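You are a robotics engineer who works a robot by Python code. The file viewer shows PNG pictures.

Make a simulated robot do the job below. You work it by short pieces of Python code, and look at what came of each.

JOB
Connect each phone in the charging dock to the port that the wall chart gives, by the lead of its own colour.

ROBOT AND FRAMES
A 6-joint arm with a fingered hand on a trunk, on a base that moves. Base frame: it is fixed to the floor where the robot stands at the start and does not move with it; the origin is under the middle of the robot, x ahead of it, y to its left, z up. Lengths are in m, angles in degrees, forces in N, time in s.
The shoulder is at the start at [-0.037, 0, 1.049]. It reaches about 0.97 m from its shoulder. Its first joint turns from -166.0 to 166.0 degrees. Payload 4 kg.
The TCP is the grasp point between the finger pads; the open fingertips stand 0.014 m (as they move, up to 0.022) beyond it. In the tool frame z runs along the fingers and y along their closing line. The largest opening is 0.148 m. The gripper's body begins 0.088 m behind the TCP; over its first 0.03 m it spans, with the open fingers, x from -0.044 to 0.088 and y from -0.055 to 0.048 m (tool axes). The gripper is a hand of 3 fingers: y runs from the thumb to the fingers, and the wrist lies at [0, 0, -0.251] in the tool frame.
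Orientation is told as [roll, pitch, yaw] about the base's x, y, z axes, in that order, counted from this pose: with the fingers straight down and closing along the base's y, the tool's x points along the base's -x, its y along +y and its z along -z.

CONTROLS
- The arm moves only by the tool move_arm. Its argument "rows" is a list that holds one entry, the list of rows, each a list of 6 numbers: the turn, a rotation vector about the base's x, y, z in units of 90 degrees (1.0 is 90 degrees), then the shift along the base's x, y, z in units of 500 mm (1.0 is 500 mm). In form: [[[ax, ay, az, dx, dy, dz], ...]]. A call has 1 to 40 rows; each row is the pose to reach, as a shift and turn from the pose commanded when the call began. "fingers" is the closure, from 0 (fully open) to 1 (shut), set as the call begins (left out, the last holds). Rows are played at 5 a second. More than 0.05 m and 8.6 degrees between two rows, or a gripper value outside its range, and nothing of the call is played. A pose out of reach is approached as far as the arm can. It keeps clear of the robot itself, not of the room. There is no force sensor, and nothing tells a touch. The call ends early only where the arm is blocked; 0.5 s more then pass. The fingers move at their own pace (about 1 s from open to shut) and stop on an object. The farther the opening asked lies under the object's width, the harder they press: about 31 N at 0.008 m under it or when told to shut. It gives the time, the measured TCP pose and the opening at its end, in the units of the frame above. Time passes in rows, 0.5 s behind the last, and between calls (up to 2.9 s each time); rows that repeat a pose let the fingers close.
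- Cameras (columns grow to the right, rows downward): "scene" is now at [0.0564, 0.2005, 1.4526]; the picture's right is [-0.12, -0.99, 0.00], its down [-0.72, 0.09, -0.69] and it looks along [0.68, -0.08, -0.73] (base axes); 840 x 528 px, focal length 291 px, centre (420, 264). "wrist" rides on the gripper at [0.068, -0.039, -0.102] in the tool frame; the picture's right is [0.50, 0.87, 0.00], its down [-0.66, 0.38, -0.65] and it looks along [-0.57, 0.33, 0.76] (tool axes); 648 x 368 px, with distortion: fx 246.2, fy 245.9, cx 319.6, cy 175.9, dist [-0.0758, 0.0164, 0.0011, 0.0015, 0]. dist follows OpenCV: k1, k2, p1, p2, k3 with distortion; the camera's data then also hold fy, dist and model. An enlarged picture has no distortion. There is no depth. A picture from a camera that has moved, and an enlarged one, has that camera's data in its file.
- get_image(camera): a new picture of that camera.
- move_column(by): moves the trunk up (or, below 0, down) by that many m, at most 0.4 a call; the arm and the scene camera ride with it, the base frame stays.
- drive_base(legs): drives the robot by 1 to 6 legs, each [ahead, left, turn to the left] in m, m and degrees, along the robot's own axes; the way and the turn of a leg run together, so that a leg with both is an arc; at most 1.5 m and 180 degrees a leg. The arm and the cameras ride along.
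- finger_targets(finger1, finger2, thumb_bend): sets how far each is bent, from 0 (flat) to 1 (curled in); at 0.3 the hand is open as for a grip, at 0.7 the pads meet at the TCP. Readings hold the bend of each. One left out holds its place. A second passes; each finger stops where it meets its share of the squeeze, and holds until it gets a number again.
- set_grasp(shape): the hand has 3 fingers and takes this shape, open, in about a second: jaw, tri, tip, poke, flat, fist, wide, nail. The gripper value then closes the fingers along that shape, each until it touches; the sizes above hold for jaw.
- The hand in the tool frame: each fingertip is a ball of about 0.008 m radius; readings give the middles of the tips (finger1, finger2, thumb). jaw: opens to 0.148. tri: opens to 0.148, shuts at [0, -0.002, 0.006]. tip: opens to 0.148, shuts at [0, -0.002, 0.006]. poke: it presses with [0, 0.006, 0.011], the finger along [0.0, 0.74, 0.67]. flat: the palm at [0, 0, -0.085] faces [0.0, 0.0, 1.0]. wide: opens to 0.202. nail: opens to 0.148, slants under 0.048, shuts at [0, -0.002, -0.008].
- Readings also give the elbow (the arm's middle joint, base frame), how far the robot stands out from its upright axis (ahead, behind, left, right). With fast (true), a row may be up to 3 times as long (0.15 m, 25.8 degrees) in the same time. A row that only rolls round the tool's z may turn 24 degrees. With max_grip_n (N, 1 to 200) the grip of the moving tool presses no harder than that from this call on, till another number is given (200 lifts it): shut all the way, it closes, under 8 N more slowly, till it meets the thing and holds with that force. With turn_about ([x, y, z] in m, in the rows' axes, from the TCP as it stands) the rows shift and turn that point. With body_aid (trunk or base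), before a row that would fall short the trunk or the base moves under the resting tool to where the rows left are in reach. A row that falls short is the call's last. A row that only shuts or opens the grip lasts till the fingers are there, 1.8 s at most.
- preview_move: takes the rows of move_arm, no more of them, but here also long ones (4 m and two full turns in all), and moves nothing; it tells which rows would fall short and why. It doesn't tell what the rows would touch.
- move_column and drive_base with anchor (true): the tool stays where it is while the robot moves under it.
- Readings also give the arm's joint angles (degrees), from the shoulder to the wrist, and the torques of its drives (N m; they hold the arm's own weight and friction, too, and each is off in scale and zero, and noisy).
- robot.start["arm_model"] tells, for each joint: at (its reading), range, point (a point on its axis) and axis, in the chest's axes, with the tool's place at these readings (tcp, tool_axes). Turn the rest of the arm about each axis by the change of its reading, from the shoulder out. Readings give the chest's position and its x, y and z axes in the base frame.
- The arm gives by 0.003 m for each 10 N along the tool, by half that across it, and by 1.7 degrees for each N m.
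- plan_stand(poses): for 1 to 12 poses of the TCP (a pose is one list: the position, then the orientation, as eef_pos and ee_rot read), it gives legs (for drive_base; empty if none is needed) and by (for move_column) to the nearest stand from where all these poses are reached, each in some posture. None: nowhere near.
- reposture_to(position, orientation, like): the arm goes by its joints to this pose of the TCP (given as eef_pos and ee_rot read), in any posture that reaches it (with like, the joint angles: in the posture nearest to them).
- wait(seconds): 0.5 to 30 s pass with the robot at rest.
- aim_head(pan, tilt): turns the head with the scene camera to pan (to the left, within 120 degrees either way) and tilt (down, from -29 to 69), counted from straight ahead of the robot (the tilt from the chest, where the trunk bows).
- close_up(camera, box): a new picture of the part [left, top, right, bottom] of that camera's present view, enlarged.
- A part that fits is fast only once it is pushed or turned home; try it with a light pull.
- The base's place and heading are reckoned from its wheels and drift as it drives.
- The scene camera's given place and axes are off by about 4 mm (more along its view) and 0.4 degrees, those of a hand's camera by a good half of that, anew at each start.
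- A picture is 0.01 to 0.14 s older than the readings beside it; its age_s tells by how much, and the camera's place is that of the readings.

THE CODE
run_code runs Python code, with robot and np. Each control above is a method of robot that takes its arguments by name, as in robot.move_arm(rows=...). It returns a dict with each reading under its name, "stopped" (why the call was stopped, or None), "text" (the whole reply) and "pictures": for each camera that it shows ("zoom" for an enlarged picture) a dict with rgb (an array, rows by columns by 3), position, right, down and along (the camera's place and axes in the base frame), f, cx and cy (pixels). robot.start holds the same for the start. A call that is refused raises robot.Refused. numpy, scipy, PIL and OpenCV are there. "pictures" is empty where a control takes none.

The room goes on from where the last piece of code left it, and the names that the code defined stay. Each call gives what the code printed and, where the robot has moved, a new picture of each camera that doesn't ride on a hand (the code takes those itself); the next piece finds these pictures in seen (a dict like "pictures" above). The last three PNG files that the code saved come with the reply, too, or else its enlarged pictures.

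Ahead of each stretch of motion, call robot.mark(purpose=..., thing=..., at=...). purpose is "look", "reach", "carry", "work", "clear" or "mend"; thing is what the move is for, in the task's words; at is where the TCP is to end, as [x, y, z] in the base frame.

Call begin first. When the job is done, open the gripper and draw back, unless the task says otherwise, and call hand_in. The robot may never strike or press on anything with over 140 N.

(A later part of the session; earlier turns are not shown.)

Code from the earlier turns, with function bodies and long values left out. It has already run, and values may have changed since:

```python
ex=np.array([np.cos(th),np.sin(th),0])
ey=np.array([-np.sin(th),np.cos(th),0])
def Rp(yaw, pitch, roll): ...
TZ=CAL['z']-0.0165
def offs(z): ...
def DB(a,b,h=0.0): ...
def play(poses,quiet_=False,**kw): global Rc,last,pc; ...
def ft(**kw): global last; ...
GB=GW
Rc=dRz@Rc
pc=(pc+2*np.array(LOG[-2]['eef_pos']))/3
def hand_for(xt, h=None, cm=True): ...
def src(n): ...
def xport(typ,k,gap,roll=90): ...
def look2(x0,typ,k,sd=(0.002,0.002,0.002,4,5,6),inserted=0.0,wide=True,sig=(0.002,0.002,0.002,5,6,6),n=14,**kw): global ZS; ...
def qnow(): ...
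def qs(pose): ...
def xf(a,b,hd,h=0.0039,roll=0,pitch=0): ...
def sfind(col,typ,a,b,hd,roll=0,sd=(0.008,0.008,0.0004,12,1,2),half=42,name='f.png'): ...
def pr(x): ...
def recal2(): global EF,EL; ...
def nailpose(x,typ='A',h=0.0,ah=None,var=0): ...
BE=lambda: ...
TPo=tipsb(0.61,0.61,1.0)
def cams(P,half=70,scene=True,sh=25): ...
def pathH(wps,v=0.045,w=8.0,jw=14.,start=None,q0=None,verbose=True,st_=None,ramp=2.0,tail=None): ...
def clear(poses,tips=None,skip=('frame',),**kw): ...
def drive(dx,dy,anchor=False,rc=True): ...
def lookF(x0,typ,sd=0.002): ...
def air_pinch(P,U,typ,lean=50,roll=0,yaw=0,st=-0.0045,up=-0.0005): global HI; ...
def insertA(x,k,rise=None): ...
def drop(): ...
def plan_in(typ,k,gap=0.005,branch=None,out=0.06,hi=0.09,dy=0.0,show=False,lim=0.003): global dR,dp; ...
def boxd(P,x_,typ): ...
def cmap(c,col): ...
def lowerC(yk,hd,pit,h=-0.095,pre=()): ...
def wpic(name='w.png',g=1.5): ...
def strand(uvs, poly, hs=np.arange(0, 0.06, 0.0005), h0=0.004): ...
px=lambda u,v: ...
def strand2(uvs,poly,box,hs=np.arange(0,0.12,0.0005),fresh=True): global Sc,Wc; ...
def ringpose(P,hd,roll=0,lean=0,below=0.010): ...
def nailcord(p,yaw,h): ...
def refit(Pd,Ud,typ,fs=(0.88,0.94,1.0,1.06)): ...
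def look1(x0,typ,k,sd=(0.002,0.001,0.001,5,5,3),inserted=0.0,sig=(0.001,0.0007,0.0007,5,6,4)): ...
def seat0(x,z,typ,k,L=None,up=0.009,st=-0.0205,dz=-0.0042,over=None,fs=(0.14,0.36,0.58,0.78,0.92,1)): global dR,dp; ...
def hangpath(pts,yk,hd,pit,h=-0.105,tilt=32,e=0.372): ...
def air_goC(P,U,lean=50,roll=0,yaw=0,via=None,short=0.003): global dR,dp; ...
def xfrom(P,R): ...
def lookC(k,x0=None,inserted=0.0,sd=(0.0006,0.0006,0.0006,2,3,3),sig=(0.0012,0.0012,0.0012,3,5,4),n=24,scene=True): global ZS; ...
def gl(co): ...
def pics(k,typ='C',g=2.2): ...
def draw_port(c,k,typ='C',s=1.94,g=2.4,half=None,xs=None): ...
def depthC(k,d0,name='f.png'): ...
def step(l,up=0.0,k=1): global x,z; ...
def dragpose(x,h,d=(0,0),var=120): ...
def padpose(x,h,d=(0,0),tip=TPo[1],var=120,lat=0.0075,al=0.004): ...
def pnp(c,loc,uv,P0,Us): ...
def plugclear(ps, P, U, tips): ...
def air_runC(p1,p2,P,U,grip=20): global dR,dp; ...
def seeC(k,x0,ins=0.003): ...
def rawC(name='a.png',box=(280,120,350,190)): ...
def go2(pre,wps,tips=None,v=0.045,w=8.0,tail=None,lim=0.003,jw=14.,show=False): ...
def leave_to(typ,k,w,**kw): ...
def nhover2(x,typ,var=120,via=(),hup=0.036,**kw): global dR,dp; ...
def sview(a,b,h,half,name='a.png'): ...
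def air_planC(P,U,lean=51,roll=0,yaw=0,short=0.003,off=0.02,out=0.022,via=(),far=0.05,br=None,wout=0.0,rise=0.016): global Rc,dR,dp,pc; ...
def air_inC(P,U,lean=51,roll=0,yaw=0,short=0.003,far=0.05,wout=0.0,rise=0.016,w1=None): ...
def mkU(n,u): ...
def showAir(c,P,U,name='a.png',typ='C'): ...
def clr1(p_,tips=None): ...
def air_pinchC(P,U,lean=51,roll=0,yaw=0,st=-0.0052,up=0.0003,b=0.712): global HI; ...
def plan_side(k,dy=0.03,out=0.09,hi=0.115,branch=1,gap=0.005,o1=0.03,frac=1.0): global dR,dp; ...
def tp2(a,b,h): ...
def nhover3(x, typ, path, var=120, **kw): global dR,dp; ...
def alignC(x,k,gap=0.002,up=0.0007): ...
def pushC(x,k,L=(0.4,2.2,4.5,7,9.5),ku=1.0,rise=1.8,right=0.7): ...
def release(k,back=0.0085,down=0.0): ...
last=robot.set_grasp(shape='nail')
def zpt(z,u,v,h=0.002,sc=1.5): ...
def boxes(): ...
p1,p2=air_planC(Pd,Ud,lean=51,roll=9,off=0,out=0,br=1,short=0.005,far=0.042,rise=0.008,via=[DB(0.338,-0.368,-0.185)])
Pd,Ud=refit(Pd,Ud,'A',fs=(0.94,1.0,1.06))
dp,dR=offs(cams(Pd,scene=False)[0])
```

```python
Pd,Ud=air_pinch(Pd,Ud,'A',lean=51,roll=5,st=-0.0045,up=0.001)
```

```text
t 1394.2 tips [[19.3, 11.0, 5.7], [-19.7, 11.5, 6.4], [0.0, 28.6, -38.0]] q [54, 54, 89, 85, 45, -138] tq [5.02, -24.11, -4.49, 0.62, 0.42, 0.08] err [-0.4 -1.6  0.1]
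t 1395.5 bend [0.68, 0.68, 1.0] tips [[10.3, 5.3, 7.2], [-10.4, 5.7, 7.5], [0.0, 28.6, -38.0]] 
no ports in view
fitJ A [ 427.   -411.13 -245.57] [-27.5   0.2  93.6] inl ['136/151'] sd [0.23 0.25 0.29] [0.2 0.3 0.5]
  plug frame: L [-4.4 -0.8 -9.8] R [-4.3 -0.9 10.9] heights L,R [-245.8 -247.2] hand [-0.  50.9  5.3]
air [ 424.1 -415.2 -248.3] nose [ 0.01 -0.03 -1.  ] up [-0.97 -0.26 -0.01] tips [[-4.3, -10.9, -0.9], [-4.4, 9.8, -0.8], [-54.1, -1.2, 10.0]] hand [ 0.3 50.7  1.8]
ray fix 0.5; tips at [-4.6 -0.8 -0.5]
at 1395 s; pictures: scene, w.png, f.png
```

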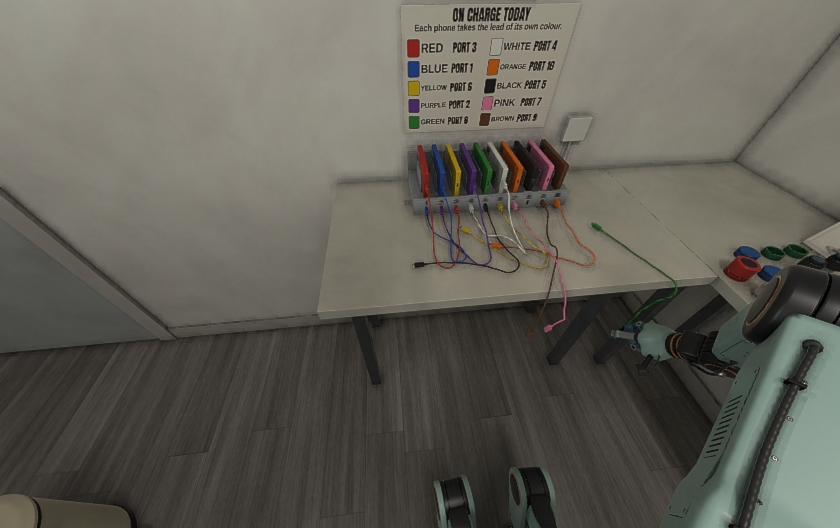

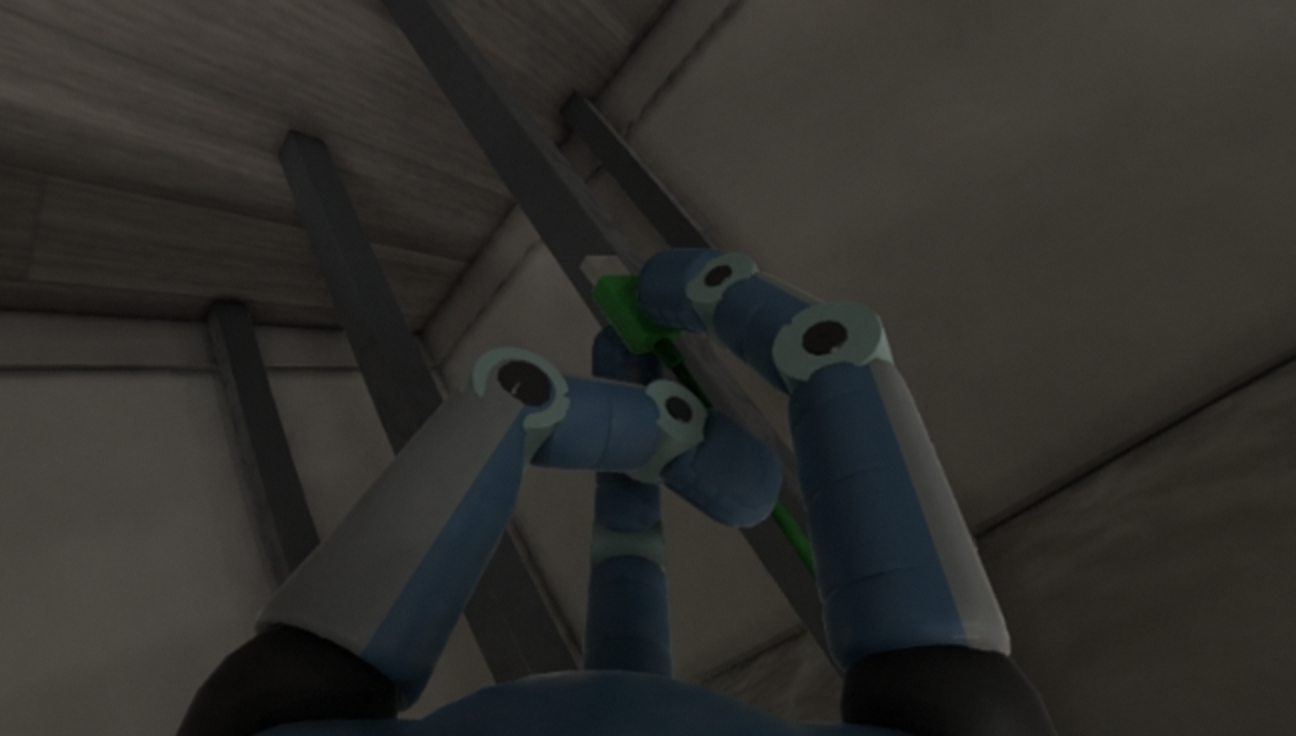

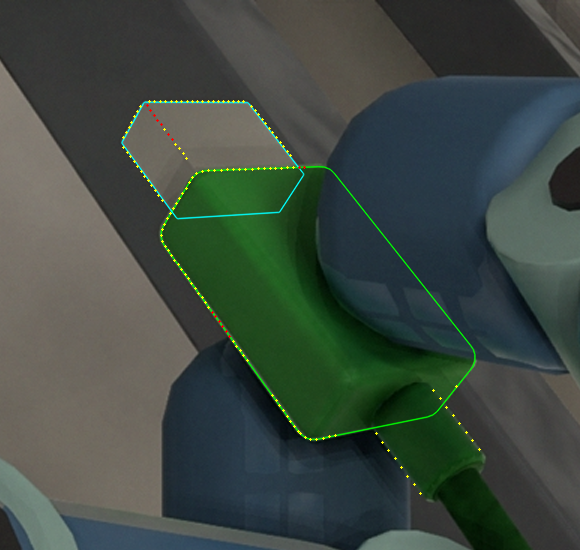

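```python
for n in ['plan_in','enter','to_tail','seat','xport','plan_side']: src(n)
print(qs(hand_for(xport('A',8,0.005))))
```

```text
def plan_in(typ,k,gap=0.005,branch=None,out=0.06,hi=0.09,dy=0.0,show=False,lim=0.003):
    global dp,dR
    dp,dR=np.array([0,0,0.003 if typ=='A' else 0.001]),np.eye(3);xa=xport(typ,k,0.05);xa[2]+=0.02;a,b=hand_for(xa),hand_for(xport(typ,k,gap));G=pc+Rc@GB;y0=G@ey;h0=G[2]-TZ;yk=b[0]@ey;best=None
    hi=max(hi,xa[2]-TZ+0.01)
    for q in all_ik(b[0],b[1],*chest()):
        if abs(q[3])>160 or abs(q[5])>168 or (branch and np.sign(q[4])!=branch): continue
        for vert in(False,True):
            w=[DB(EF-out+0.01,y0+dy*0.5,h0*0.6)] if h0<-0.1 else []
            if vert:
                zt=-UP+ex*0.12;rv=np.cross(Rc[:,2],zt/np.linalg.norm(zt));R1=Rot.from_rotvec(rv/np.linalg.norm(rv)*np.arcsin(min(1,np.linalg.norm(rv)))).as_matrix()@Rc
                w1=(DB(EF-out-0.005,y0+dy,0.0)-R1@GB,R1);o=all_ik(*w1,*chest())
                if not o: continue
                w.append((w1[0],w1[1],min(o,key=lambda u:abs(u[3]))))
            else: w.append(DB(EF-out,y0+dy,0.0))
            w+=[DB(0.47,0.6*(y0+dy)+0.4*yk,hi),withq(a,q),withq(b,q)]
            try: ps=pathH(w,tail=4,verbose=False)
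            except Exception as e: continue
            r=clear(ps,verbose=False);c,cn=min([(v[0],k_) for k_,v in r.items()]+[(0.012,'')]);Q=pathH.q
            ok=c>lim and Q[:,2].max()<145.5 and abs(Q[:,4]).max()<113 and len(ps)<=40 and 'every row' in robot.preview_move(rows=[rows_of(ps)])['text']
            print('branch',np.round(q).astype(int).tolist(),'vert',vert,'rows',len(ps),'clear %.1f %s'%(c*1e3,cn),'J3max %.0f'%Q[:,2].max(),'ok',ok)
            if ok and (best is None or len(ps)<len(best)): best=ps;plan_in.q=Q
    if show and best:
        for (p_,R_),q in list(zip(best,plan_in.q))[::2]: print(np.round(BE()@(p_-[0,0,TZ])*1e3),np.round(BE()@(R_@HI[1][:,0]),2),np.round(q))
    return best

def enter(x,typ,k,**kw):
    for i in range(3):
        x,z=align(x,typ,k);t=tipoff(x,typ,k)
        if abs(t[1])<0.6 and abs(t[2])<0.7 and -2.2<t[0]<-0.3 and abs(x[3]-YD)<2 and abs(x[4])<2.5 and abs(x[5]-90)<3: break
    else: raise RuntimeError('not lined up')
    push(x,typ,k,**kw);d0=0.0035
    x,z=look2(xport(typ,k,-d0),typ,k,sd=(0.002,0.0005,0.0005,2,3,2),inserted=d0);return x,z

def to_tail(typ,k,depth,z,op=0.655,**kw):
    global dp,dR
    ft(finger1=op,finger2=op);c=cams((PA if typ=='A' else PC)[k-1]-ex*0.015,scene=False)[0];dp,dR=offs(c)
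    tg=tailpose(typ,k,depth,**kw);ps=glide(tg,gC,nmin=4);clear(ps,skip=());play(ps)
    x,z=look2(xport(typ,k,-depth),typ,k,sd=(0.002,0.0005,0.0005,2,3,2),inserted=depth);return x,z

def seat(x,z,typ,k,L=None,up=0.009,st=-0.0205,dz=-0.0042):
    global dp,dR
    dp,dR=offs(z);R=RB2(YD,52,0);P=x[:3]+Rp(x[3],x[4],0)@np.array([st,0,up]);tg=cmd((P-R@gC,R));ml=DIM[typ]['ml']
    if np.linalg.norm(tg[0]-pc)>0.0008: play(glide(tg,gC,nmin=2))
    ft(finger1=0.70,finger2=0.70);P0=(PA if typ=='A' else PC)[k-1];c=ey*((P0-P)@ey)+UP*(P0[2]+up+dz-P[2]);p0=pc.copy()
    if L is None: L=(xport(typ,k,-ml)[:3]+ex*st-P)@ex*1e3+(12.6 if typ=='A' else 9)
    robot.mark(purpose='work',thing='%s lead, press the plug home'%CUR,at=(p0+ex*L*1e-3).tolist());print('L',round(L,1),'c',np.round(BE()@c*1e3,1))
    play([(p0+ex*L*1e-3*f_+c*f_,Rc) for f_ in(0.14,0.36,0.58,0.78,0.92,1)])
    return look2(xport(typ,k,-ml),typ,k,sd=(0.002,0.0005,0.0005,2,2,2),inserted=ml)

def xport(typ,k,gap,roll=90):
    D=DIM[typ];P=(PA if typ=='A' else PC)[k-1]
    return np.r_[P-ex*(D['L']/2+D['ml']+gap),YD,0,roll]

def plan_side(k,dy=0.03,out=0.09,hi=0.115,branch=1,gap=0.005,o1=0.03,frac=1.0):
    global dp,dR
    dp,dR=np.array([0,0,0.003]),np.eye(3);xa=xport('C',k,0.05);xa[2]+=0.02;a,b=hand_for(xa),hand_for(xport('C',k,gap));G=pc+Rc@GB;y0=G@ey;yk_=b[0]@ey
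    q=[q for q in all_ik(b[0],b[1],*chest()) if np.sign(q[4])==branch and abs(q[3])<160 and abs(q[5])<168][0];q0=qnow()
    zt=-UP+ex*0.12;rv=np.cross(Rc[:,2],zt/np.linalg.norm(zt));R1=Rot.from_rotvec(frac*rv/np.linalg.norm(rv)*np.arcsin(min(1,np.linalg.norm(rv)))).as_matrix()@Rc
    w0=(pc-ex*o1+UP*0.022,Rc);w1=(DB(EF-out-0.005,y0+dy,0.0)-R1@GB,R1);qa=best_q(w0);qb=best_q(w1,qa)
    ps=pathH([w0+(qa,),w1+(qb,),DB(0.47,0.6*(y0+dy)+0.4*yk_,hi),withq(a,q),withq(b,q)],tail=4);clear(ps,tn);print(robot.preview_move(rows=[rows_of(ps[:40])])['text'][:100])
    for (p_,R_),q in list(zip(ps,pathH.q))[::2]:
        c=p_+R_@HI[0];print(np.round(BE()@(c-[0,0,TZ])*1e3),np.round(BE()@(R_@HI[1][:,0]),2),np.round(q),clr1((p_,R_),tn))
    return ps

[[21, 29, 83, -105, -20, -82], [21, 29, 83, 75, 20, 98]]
at 1395 s; pictures: none, as the robot has not moved
```

```python
PL={}
for br in(1,-1):
    PL[br]=plan_in('A',8,dy=0.05,branch=br,show=True,lim=0.008)
```

```text
branch [21, 28, 83, 74, 21, 99] vert False rows 29 clear 4.2 A9r J3max 122 ok False
branch [21, 28, 83, 74, 21, 99] vert True rows 36 clear 4.2 A9r J3max 103 ok False
branch [21, 28, 83, -106, -21, -81] vert False rows 28 clear 4.2 A9r J3max 127 ok False
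branch [21, 28, 83, -106, -21, -81] vert True rows 32 clear 4.2 A9r J3max 112 ok False
at 1395 s; pictures: none, as the robot has not moved
```

```python
for br in(1,-1):
    PL[br]=plan_in('A',8,dy=0.05,branch=br,show=True,lim=0.003)
    clear(PL[br][:-6],lim=0.03)
```

```text
branch [21, 28, 83, 74, 21, 99] vert False rows 29 clear 4.2 A9r J3max 122 ok True
branch [21, 28, 83, 74, 21, 99] vert True rows 36 clear 4.2 A9r J3max 103 ok True
[ 413. -415. -238.] [ 0.01 -0.01 -1.  ] [  54.   53.   90.   85.   45. -137.]
[ 396. -406. -216.] [-0.03  0.13 -0.99] [  55.   49.   96.   85.   44. -124.]
[ 377. -395. -188.] [-0.02  0.28 -0.96] [  56.   43.  102.   85.   43. -109.]
[ 364. -386. -156.] [ 0.03  0.41 -0.91] [ 56.  37. 108.  85.  42. -93.]
[ 357. -379. -118.] [ 0.14  0.5  -0.85] [ 57.  30. 112.  85.  40. -77.]
[ 353. -370.  -71.] [ 0.29  0.54 -0.79] [ 57.  23. 117.  85.  38. -59.]
[ 354. -360.  -22.] [ 0.47  0.54 -0.7 ] [ 57.  15. 120.  85.  37. -41.]
[ 363. -349.   20.] [ 0.63  0.49 -0.6 ] [ 55.   9. 122.  85.  35. -21.]
[ 404. -323.   67.] [ 0.78  0.44 -0.44] [ 50.   4. 120.  85.  32.   1.]
[ 461. -289.   96.] [ 0.88  0.39 -0.26] [ 43.   3. 116.  84.  30.  22.]
[ 508. -258.   95.] [ 0.94  0.31 -0.14] [ 37.   6. 111.  83.  28.  42.]
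[ 558. -222.   82.] [ 0.98  0.2  -0.05] [ 31.  10. 106.  83.  25.  62.]
[ 616. -190.   60.] [ 1.    0.07 -0.01] [25. 17. 98. 82. 23. 82.]
[ 672. -180.   37.] [ 1.   -0.01 -0.  ] [22. 25. 88. 78. 21. 95.]
[ 692. -181.   28.] [1. 0. 0.] [21. 28. 83. 74. 21. 99.]
clearance {'side': (27.0, 'body', 0)}
branch [21, 28, 83, -106, -21, -81] vert False rows 28 clear 4.2 A9r J3max 127 ok True
branch [21, 28, 83, -106, -21, -81] vert True rows 32 clear 4.2 A9r J3max 112 ok True
[ 413. -415. -238.] [-0.01 -0.05 -1.  ] [  54.   53.   90.   84.   44. -138.]
[ 394. -409. -212.] [-0.11 -0.2  -0.97] [  52.   46.   95.   73.   37. -138.]
[ 376. -402. -181.] [-0.18 -0.4  -0.9 ] [  50.   39.  100.   61.   30. -138.]
[ 364. -395. -147.] [-0.18 -0.59 -0.79] [  48.   31.  105.   48.   23. -137.]
[ 358. -391. -107.] [-0.11 -0.75 -0.65] [  46.   24.  110.   35.   16. -135.]
[ 354. -383.  -60.] [ 0.01 -0.87 -0.49] [  44.   17.  116.   21.    9. -133.]
[ 355. -373.  -11.] [ 0.18 -0.93 -0.32] [  42.    9.  122.    6.    2. -131.]
[ 366. -359.   33.] [ 0.37 -0.91 -0.16] [  42.    3.  126.  -10.   -5. -127.]
[ 405. -333.   73.] [ 0.58 -0.82 -0.02] [  39.   -0.  126.  -26.  -10. -123.]
[ 458. -300.   99.] [ 0.76 -0.65  0.07] [  36.    0.  123.  -43.  -15. -117.]
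[ 513. -260.   95.] [ 0.9  -0.43  0.08] [  33.    4.  117.  -61.  -19. -109.]
[ 578. -212.   75.] [ 0.98 -0.18  0.04] [ 28.  12. 107. -81. -21. -99.]
[ 648. -181.   48.] [1. 0. 0.] [ 23.  21.  93. -99. -22. -89.]
[ 688. -180.   30.] [ 1.  0. -0.] [  21.   28.   84. -105.  -21.  -82.]
clearance {'side': (26.9, 'body', 0), 'table': (19.0, 'F2p', 10)}
at 1395 s; pictures: scene
```

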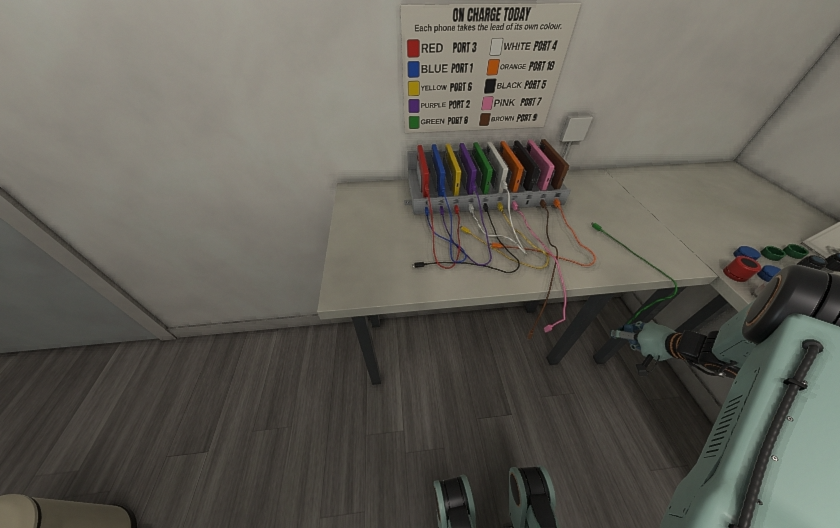

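```python
k=8;ps=PL[1];dp,dR=np.array([0,0,0.003]),np.eye(3)
robot.mark(purpose='carry',thing='green lead, dock plug to port 8',at=ps[-1][0].tolist());play(ps)
x,z=look2(xport('A',k,0.005),'A',k)
```

```text
t 1401.6 tips [[9.9, 4.2, 7.1], [-10.0, 3.8, 7.1], [-0.2, 27.2, -39.3]] q [21, 29, 83, 74, 20, 98] tq [2.63, -24.14, -7.63, 0.42, -0.14, 0.12] err [ 0.8 -1.1 -0.6]
no ports in view
   tieE n 29 (12 horiz) score 0.37 shift [-0.14  0.7 ]
fitJ A [ 699.36 -179.8    17.81] [ 0.5  1.  89.1] inl ['117/122', '56/67'] sd [0.03 0.06 0.06] [0.2 0.2 0.4]
  plug frame: L [-4.4  1.4 -8.6] R [-4.8  0.3 11.2] heights L,R [19.  18.2] hand [27.3 50.7  1.5]
  tip rel port: ahead -4.79 left -0.12 up 1.66 | yaw 0.5 pitch 1.0 roll 89.1
at 1402 s; pictures: scene, w.png, f.png
```

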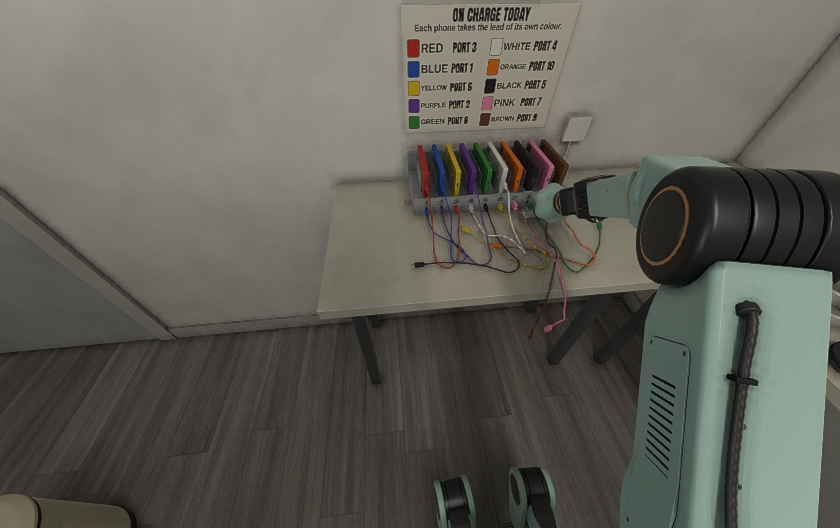

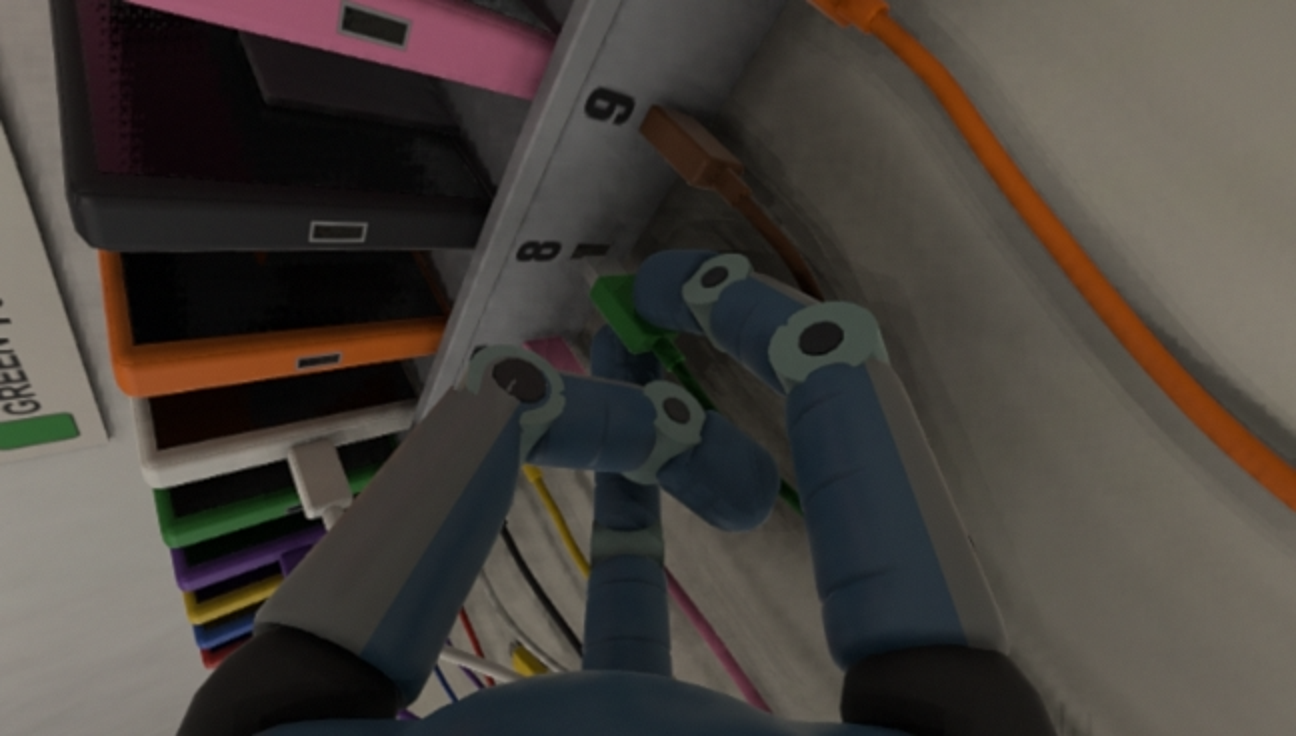

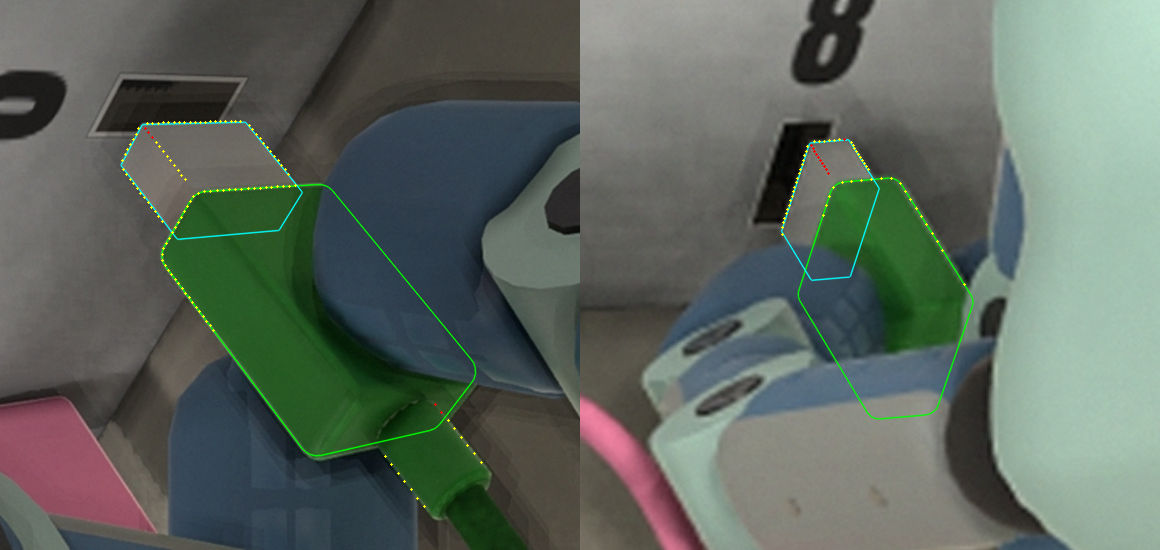

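```python
robot.mark(purpose='work',thing='green lead, dock plug into port 8',at=hand_for(xport('A',k,-0.004))[0].tolist())
x,z=insertA(x,k)
```

```text
t 1402.7 tips [[9.9, 4.2, 7.1], [-10.0, 3.8, 7.1], [-0.2, 27.2, -39.3]] q [21, 29, 82, 70, 21, 104] tq [2.44, -23.91, -7.43, 0.56, -0.1, 0.02] err [ 1.4 -1.8 -1.4]
   tieE n 20 (7 horiz) score 0.42 shift [-0.06  0.3 ]
fitJ A [ 703.24 -179.74   17.11] [ 0.1 -0.1 90.3] inl ['113/129', '47/65'] sd [0.04 0.07 0.07] [0.2 0.3 0.4]
  plug frame: L [-3.7  0.6 -9.2] R [-4.2 -0.5 10.6] heights L,R [17.8 16.6] hand [26.8 49.9  2.5]
  tip rel port: ahead -0.91 left -0.20 up 0.59 | yaw 0.1 pitch -0.1 roll 90.3
  tip rel port: ahead -0.91 left -0.20 up 0.59 | yaw 0.1 pitch -0.1 roll 90.3
t 1403.8 tips [[9.0, 6.0, 5.7], [-8.5, 6.0, 6.6], [-0.2, 27.2, -39.3]] q [20, 31, 78, 66, 21, 109] tq [1.54, -25.51, -9.44, 0.98, -0.38, 0.01] err [-1.9 -1.2 -1.7]
   tieE n 18 (6 horiz) score 0.33 shift [-0.12  0.11]
fitJ A [ 708.18 -179.46   14.97] [-0.9  5.1 88.2] inl ['55/64', '15/22'] sd [0.09 0.18 0.18] [0.8 0.9 1.1]
  plug frame: L [ 1.3  2.  -7.8] R [0.7 1.3 9.7] heights L,R [16.8 16.6] hand [26.7 49.7  2.6]
  tip rel port: ahead 3.95 left -0.30 up 0.27 | yaw -0.9 pitch 5.1 roll 88.2
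t 1404.6 bend [0.65, 0.65, 1.0] tips [[14.1, 9.5, 5.8], [-14.1, 9.0, 6.4], [-0.7, 28.8, -39.8]] 
clearance {'table': (8.2, 'F1d', 0), 'dock': (8.7, 'F2tip', 0), 'A9': (3.4, 'F1m', 0), 'A9r': (-2.6, 'F1m', 0), 'A7': (3.2, 'F2m', 0), 'A7r': (-0.5, 'F2m', 0)}
t 1405.7 tips [[14.7, 9.2, 5.5], [-15.4, 8.7, 6.1], [-0.1, 28.2, -37.6]] q [21, 27, 86, 81, 19, 90] tq [2.73, -23.36, -7.43, 0.29, 0.04, 0.14] err [ 0.8  0.2 -0.2]
no ports in view
   tieE n 18 (6 horiz) score -0.04 shift [-0.84 -0.92]
fitJ A [ 710.28 -179.2    15.41] [-1.3  5.7 88.8] inl ['108/127', '19/55'] sd [0.05 0.07 0.07] [0.3 0.4 0.3]
  plug frame: L [-23.7   6.7 -14.4] R [-23.8   6.   15.7] heights L,R [19.4 19.3] hand [27.2 51.8  0.2]
  tip rel port: ahead 6.02 left -0.16 up 0.94 | yaw -1.3 pitch 5.7 roll 88.8
t 1406.6 tips [[14.7, 9.2, 5.5], [-15.4, 8.7, 6.1], [-0.1, 28.2, -37.6]] q [20, 27, 86, 83, 18, 88] tq [2.59, -22.27, -7.86, 0.46, 0.1, 0.05] err [ 1.  -0.2  0.2]
t 1407.8 bend [0.7, 0.69, 1.0] tips [[7.4, 4.0, 5.5], [-8.3, 5.0, 5.4], [-0.1, 26.6, -39.6]] 
L 16.3 c [ 0.  -0.8 -1. ]
t 1409.5 tips [[10.6, 4.6, 7.8], [-9.9, -0.1, 6.8], [-0.4, 27.0, -42.4]] q [20, 29, 82, 77, 18, 95] tq [1.25, -23.64, -8.58, 0.61, 0.04, 0.09] err [-0.3 -0.6 -0.6]
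   tieE: too few edges
   tieE: too few edges
fitJ A [ 713.25 -179.5    16.52] [-0.7 -0.5 89.9] inl ['60/60', '15/15'] sd [0.05 0.12 0.1 ] [0.5 0.9 0.9]
  plug frame: L [-6.4  6.7 -9.9] R [-8.2  2.4 10.7] heights L,R [23.2 19. ] hand [27.3 51.8 -0.2]
  tip rel port: ahead 9.10 left -0.26 up -0.16 | yaw -0.7 pitch -0.5 roll 89.9
DEPTH [ 9.0984 -0.2616 -0.1579]
at 1409 s; pictures: scene, w.png, f.png
```

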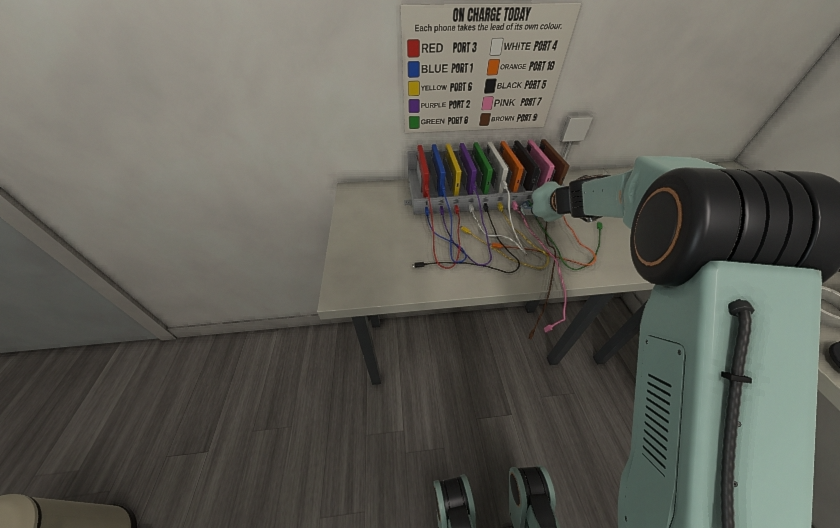

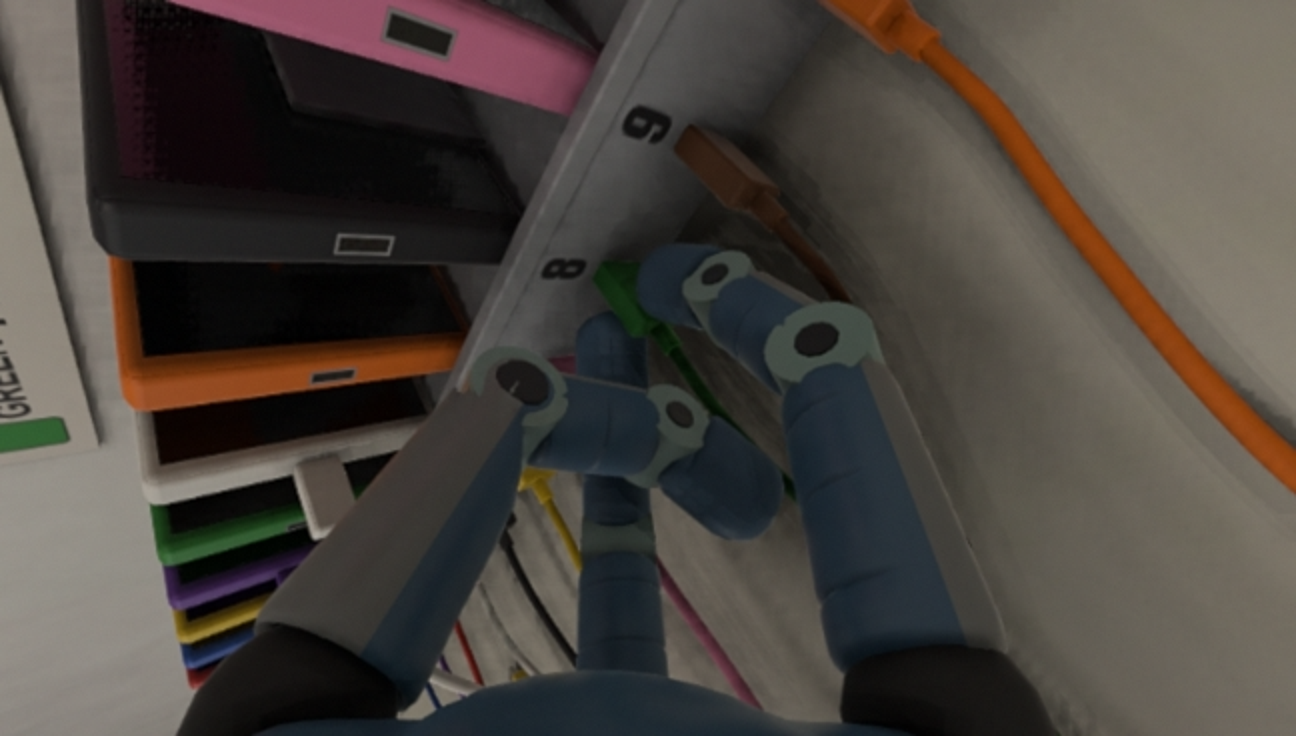

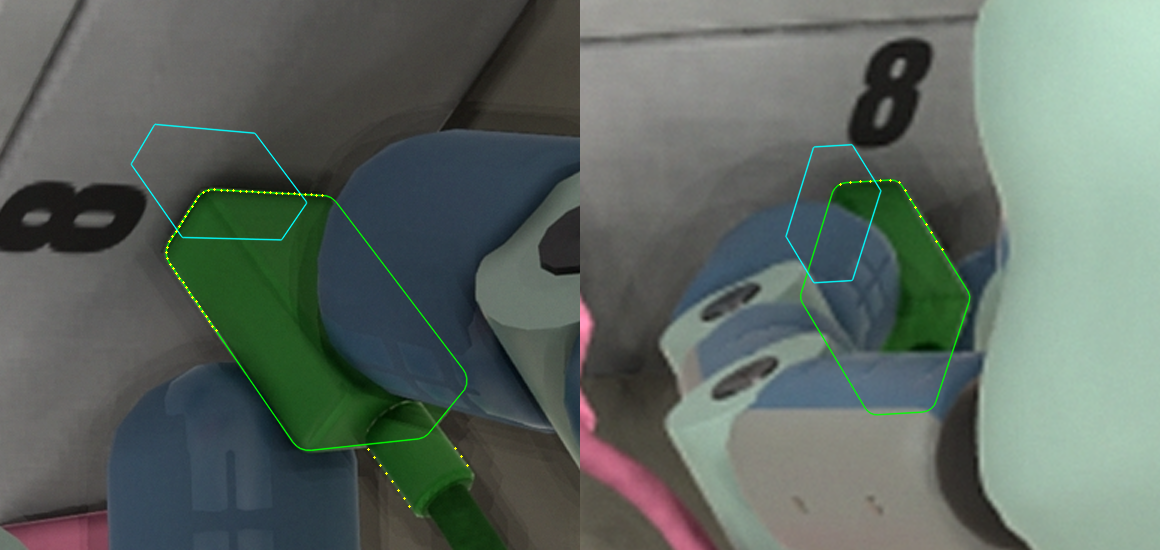

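```python
z=sview(0.56,-0.27,0.0,110)
xc=sfind('green','C',0.617,-0.340,20,sd=(0.008,0.008,0.0004,20,1,2))
for var in(120,0,-120):
    p=nailpose(xc,'C',h=0.06,var=var);p=(p[0]-ex*0.103+ey*0.036,p[1]);print(var,qs(p))
print(qnow())
```

```text
fit C [ 0.7078 -0.0264  0.8022] [-0.6 -0.3  1.1] inl 77/81 sc 61 sd [0.47 0.15 0.3 ] [0.4 0.5 1.5] | others [(60, 1), (59, 1)]
green C [ 617.9 -346.2    3.   -27.7   -0.3    1.1]
120 [[33, 38, 47, 7, 84, 55]]
0 []
-120 [[33, 38, 47, 7, 84, -65]]
[20.  29.2 82.4 77.2 18.3 94.8]
at 1409 s; pictures: a.png, f.png
```

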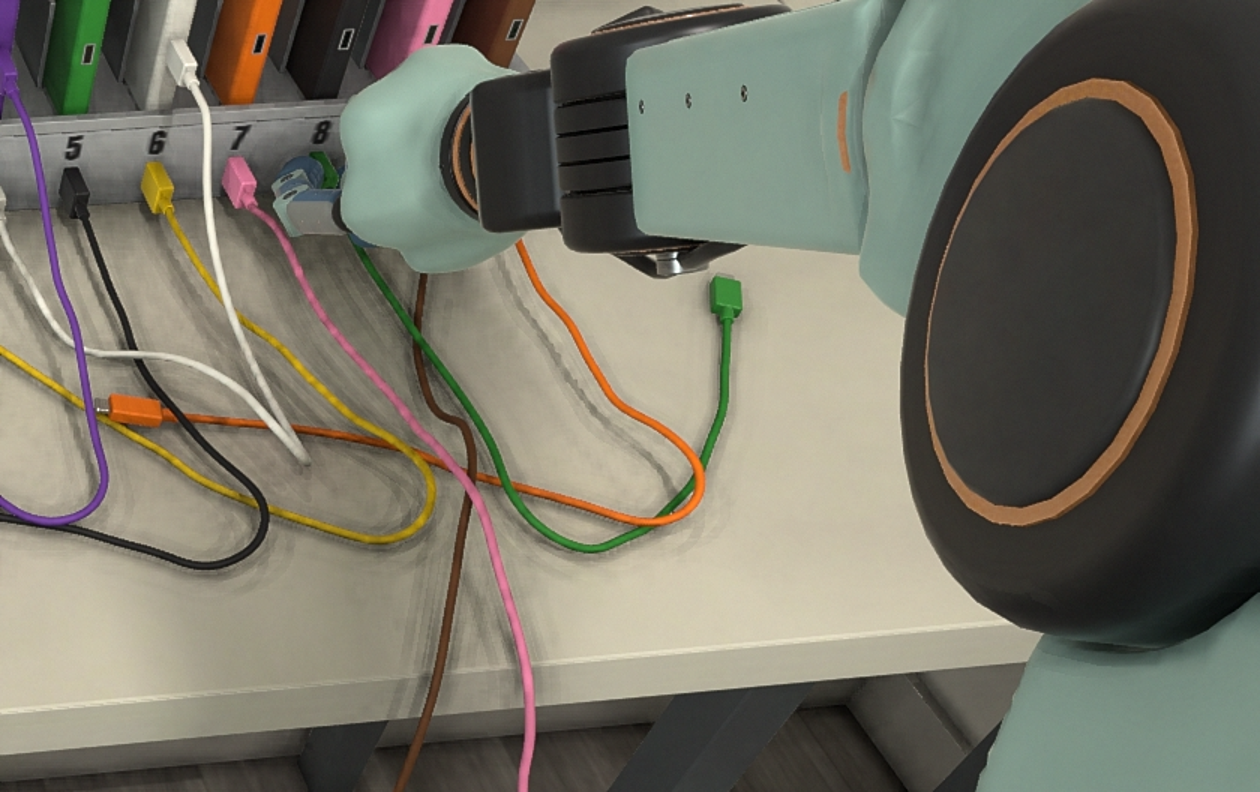

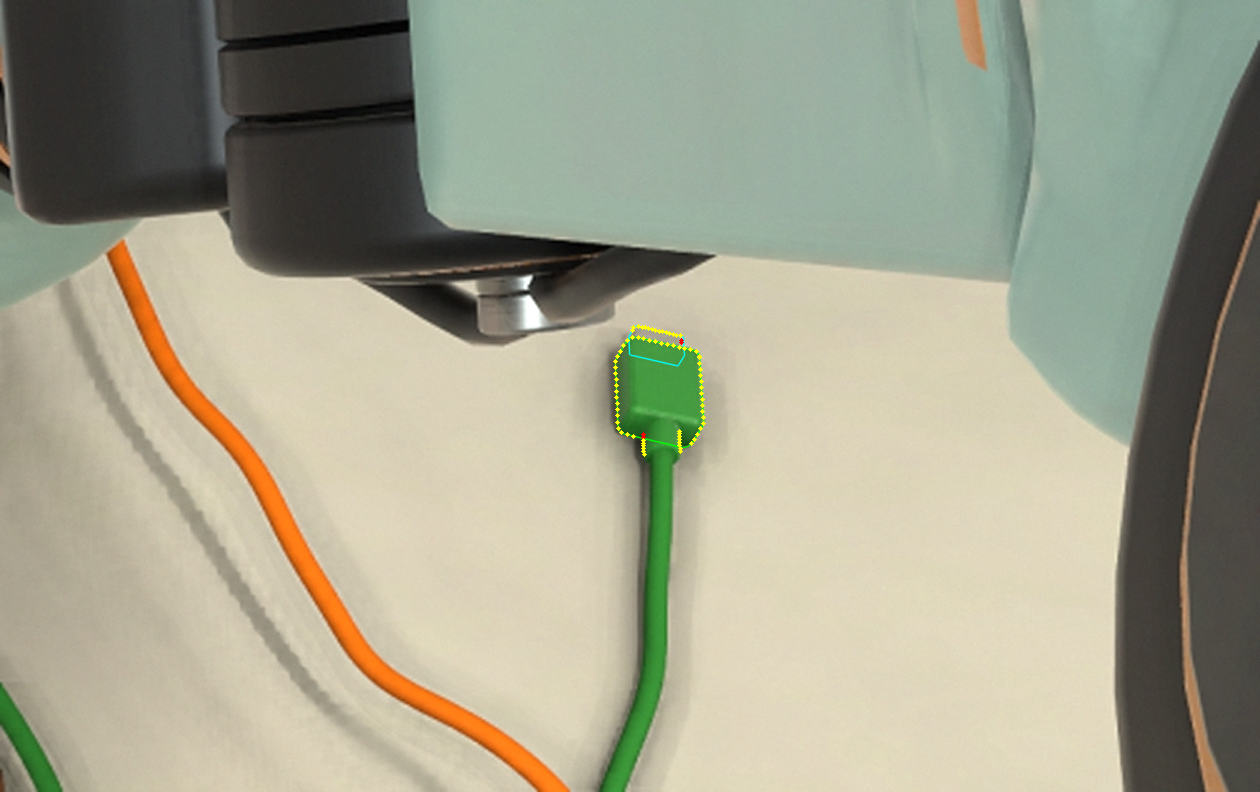

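```python
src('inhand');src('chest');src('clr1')
print([ (j['range']) for j in robot.start['arm_model']['joints']] if 'joints' in robot.start['arm_model'] else robot.start['arm_model'].keys())
def HIv(x,var):
    P,R=nailpose(x,'C',h=0.0,var=var);x=x.copy();x[4]=-8;return (R.T@(x[:3]-P),R.T@Rp(*x[3:6]))
sh=lambda p,bx,by:(p[0]-ex*(bx+0.029)-ey*(by-0.006),p[1])
TNc=np.array([[11,6.5,-9],[-12,7.5,-9],[0,-14,-9]])*1e-3
for var in(120,-120):
    h_=HIv(xc,var)
    for hd in(-125,-140,-160):
        for tilt in (20,32):
            p=hand_for(xf(0.372,-0.26,hd,-0.11,0,-8-tilt),h_,cm=False)
            print(var,hd,tilt,'cam',np.round(BE()@(p[0]+p[1]@np.array([0.068,-0.039,-0.102])-[0,0,TZ])*1e3),clr1(p,TNc),qs(sh(p,-0.03,0.12)))
```

```text
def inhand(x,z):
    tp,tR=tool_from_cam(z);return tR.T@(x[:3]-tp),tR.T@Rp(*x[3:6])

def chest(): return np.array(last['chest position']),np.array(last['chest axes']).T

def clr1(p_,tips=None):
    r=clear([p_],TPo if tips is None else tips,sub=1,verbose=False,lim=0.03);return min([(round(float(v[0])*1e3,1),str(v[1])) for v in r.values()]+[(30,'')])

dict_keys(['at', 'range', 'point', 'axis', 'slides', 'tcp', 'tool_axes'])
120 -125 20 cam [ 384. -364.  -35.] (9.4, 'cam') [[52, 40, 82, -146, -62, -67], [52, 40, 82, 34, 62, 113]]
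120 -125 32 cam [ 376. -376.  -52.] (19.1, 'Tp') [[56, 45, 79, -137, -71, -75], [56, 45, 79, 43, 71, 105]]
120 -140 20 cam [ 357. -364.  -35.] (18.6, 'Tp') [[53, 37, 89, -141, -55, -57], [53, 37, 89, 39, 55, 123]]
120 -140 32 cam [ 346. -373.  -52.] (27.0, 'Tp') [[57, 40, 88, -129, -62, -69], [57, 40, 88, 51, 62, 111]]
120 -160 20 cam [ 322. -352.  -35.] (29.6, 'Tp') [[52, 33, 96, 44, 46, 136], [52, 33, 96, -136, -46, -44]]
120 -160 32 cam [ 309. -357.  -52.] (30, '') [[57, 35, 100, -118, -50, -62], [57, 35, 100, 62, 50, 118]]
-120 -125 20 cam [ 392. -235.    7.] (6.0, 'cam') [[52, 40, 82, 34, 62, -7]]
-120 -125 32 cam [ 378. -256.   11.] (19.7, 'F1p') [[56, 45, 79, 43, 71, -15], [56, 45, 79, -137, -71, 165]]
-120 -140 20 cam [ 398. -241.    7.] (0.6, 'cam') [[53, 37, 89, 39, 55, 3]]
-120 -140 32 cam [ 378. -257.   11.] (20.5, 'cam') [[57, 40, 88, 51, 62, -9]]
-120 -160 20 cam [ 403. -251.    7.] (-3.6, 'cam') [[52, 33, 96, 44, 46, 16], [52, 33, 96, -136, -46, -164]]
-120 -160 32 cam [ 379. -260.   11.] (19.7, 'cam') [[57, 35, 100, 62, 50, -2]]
at 1409 s; pictures: none, as the robot has not moved
```

```python
ft(finger1=0.655,finger2=0.655)
dp,dR=np.array([0,0,0.0003]),np.eye(3)
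p=nailpose(xc,'C',h=0.072,var=120);p=(p[0]-ex*(0.103+0.018)+ey*(0.02+0.004),p[1])
ps=leave_to('A',8,[DB(0.60,-0.23,0.09),p],lim=0.0015,show=True)
robot.mark(purpose='clear',thing='green lead, dock plug',at=p[0].tolist());play(ps)
z=sview(0.70,-0.18,0.015,30,name='b.png')
```

```text
t 1410.7 bend [0.65, 0.66, 1.0] tips [[15.3, 8.2, 7.1], [-14.4, 6.6, 6.1], [0.5, 27.8, -37.6]] 
rows 15 way [[21, 24, 88, 78, 19, 94], [35, 35, 49, 8, 84, 53]] J2min 20 J3 49 88 |J5|min 19
clearance {'A9r': (8.2, 'F1m', 0), 'A8': (6.5, 'F2tip', 0), 'A8r': (7.0, 'F2tip', 0), 'A7r': (10.9, 'F2m', 0)}
[ 669. -183.   60.] [ 0.78  0.02 -0.62] [22. 23. 88. 75. 22. 93.]
[ 643. -196.   82.] [ 0.75  0.09 -0.66] [26. 21. 87. 65. 31. 87.]
[ 617. -213.   96.] [ 0.68  0.13 -0.72] [30. 20. 84. 55. 40. 81.]
[ 593. -232.   99.] [ 0.59  0.16 -0.79] [33. 21. 79. 45. 49. 75.]
[ 570. -253.   97.] [ 0.46  0.15 -0.87] [34. 23. 73. 36. 58. 70.]
[ 546. -276.   93.] [ 0.32  0.12 -0.94] [35. 26. 65. 26. 67. 64.]
[ 522. -303.   84.] [ 0.14  0.06 -0.99] [35. 31. 57. 16. 77. 58.]
[ 504. -326.   72.] [ 0.  0. -1.] [35. 35. 49.  8. 84. 53.]
t 1414.7 tips [[15.3, 9.1, 6.5], [-15.0, 8.5, 5.7], [0.5, 27.8, -37.6]] q [35, 35, 50, 8, 84, 53] tq [3.33, -24.23, -8.06, 0.06, 0.09, 0.13] err [ 0.8 -0.5 -0.1]
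at 1415 s; pictures: scene, b.png
```

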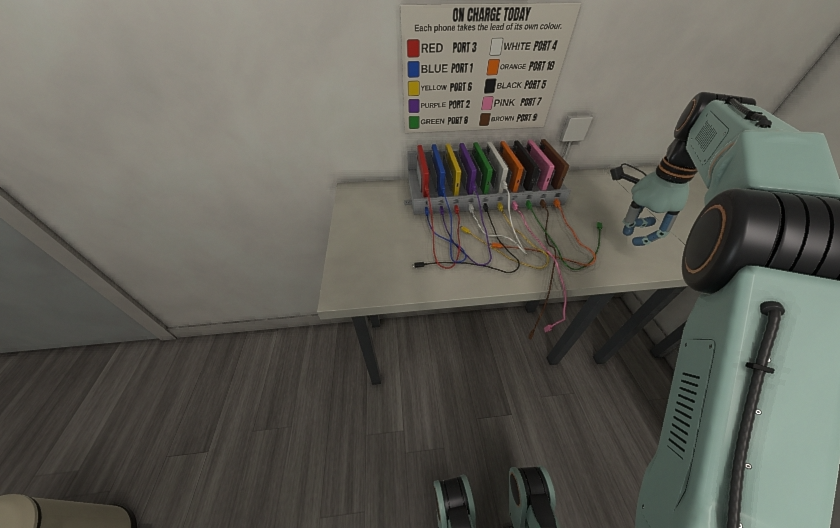

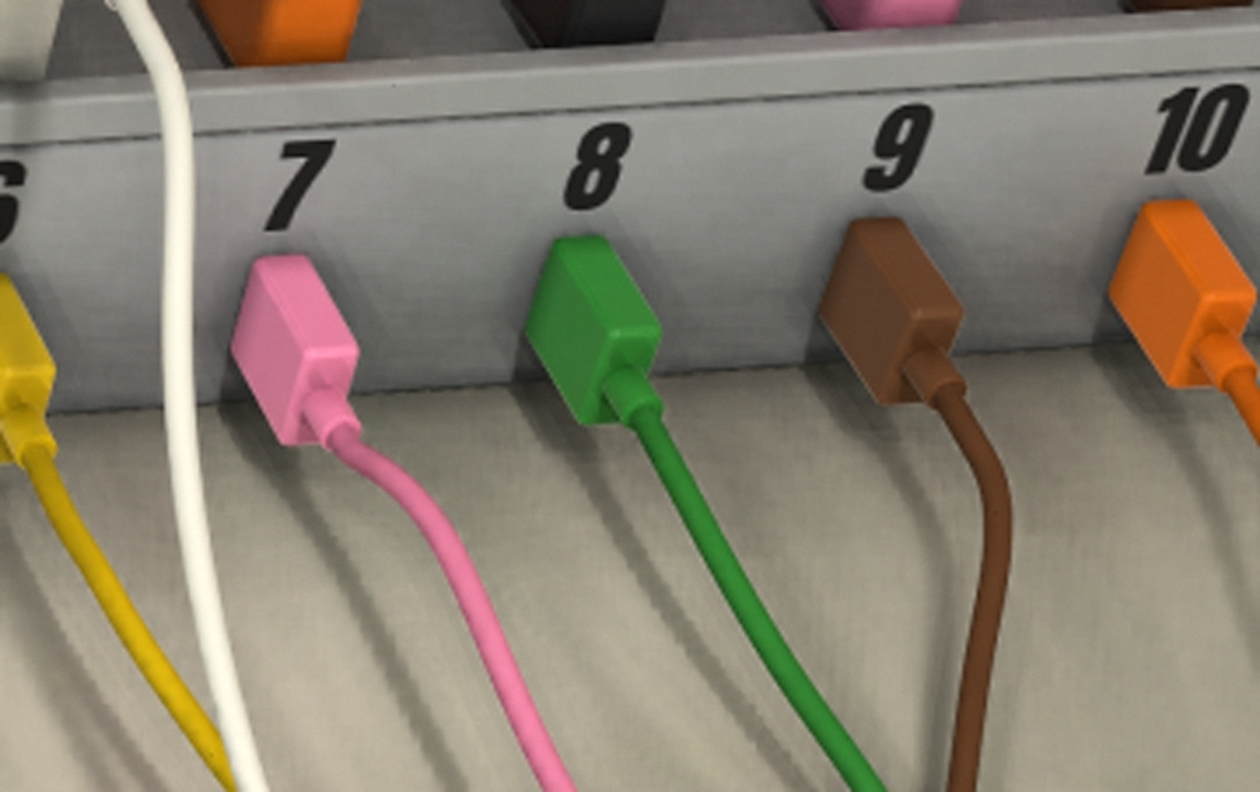

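```python
robot.mark(purpose='reach',thing='green lead, phone plug',at=nailpose(xc,'C',h=0,var=120)[0].tolist())
drive(0.103,-0.02);recal2();last=robot.set_grasp(shape='nail')
print(np.round(BE()@(pc-[0,0,TZ])*1e3))
xc,z=lookF(xc,'C',sd=0.004);pr(xc);print(qs(nailpose(xc,'C',h=0.03,var=120)))
```

```text
t 1416.1 None base [0.0708, 0.0163, 27.1] q [35, 35, 50, 8, 84, 53]
base at 0.07 -0.018
n 6 d ex mm 0.19 d ey mm 0.09 yaw deg 0.019 sd [0.1314 0.2352]
recal n 6 YD 27.142 D0 0.7246 L0 0.1141
[ 607. -347.   71.]
no ports in view
fitJ C [ 618.77 -346.82    3.59] [-27.7  -0.    0.1] inl ['129/165'] sd [0.04 0.04 0.1 ] [0.2 0.5 0.3]
  plug frame: L [-42.6 -60.8  60.8] R [58.1 -3.5 61.6] heights L,R [64.3 65.2] hand [119.5   0.2  -0.2]
  tips (along,left,up) F1,F2,T [[58.1, -3.6, 61.6], [-42.6, -60.9, 60.7], [-41.6, 51.9, 62.7]] heights [65.2 64.3 66.3] handB [92.4  0.2 -0.2]
plug [ 618.8 -346.8    3.6  -27.7   -0.     0.1] bend [0.38, 0.39, 0.35]
[[34, 40, 47, 8, 81, 54]]
at 1417 s; pictures: scene, w.png, f.png
```

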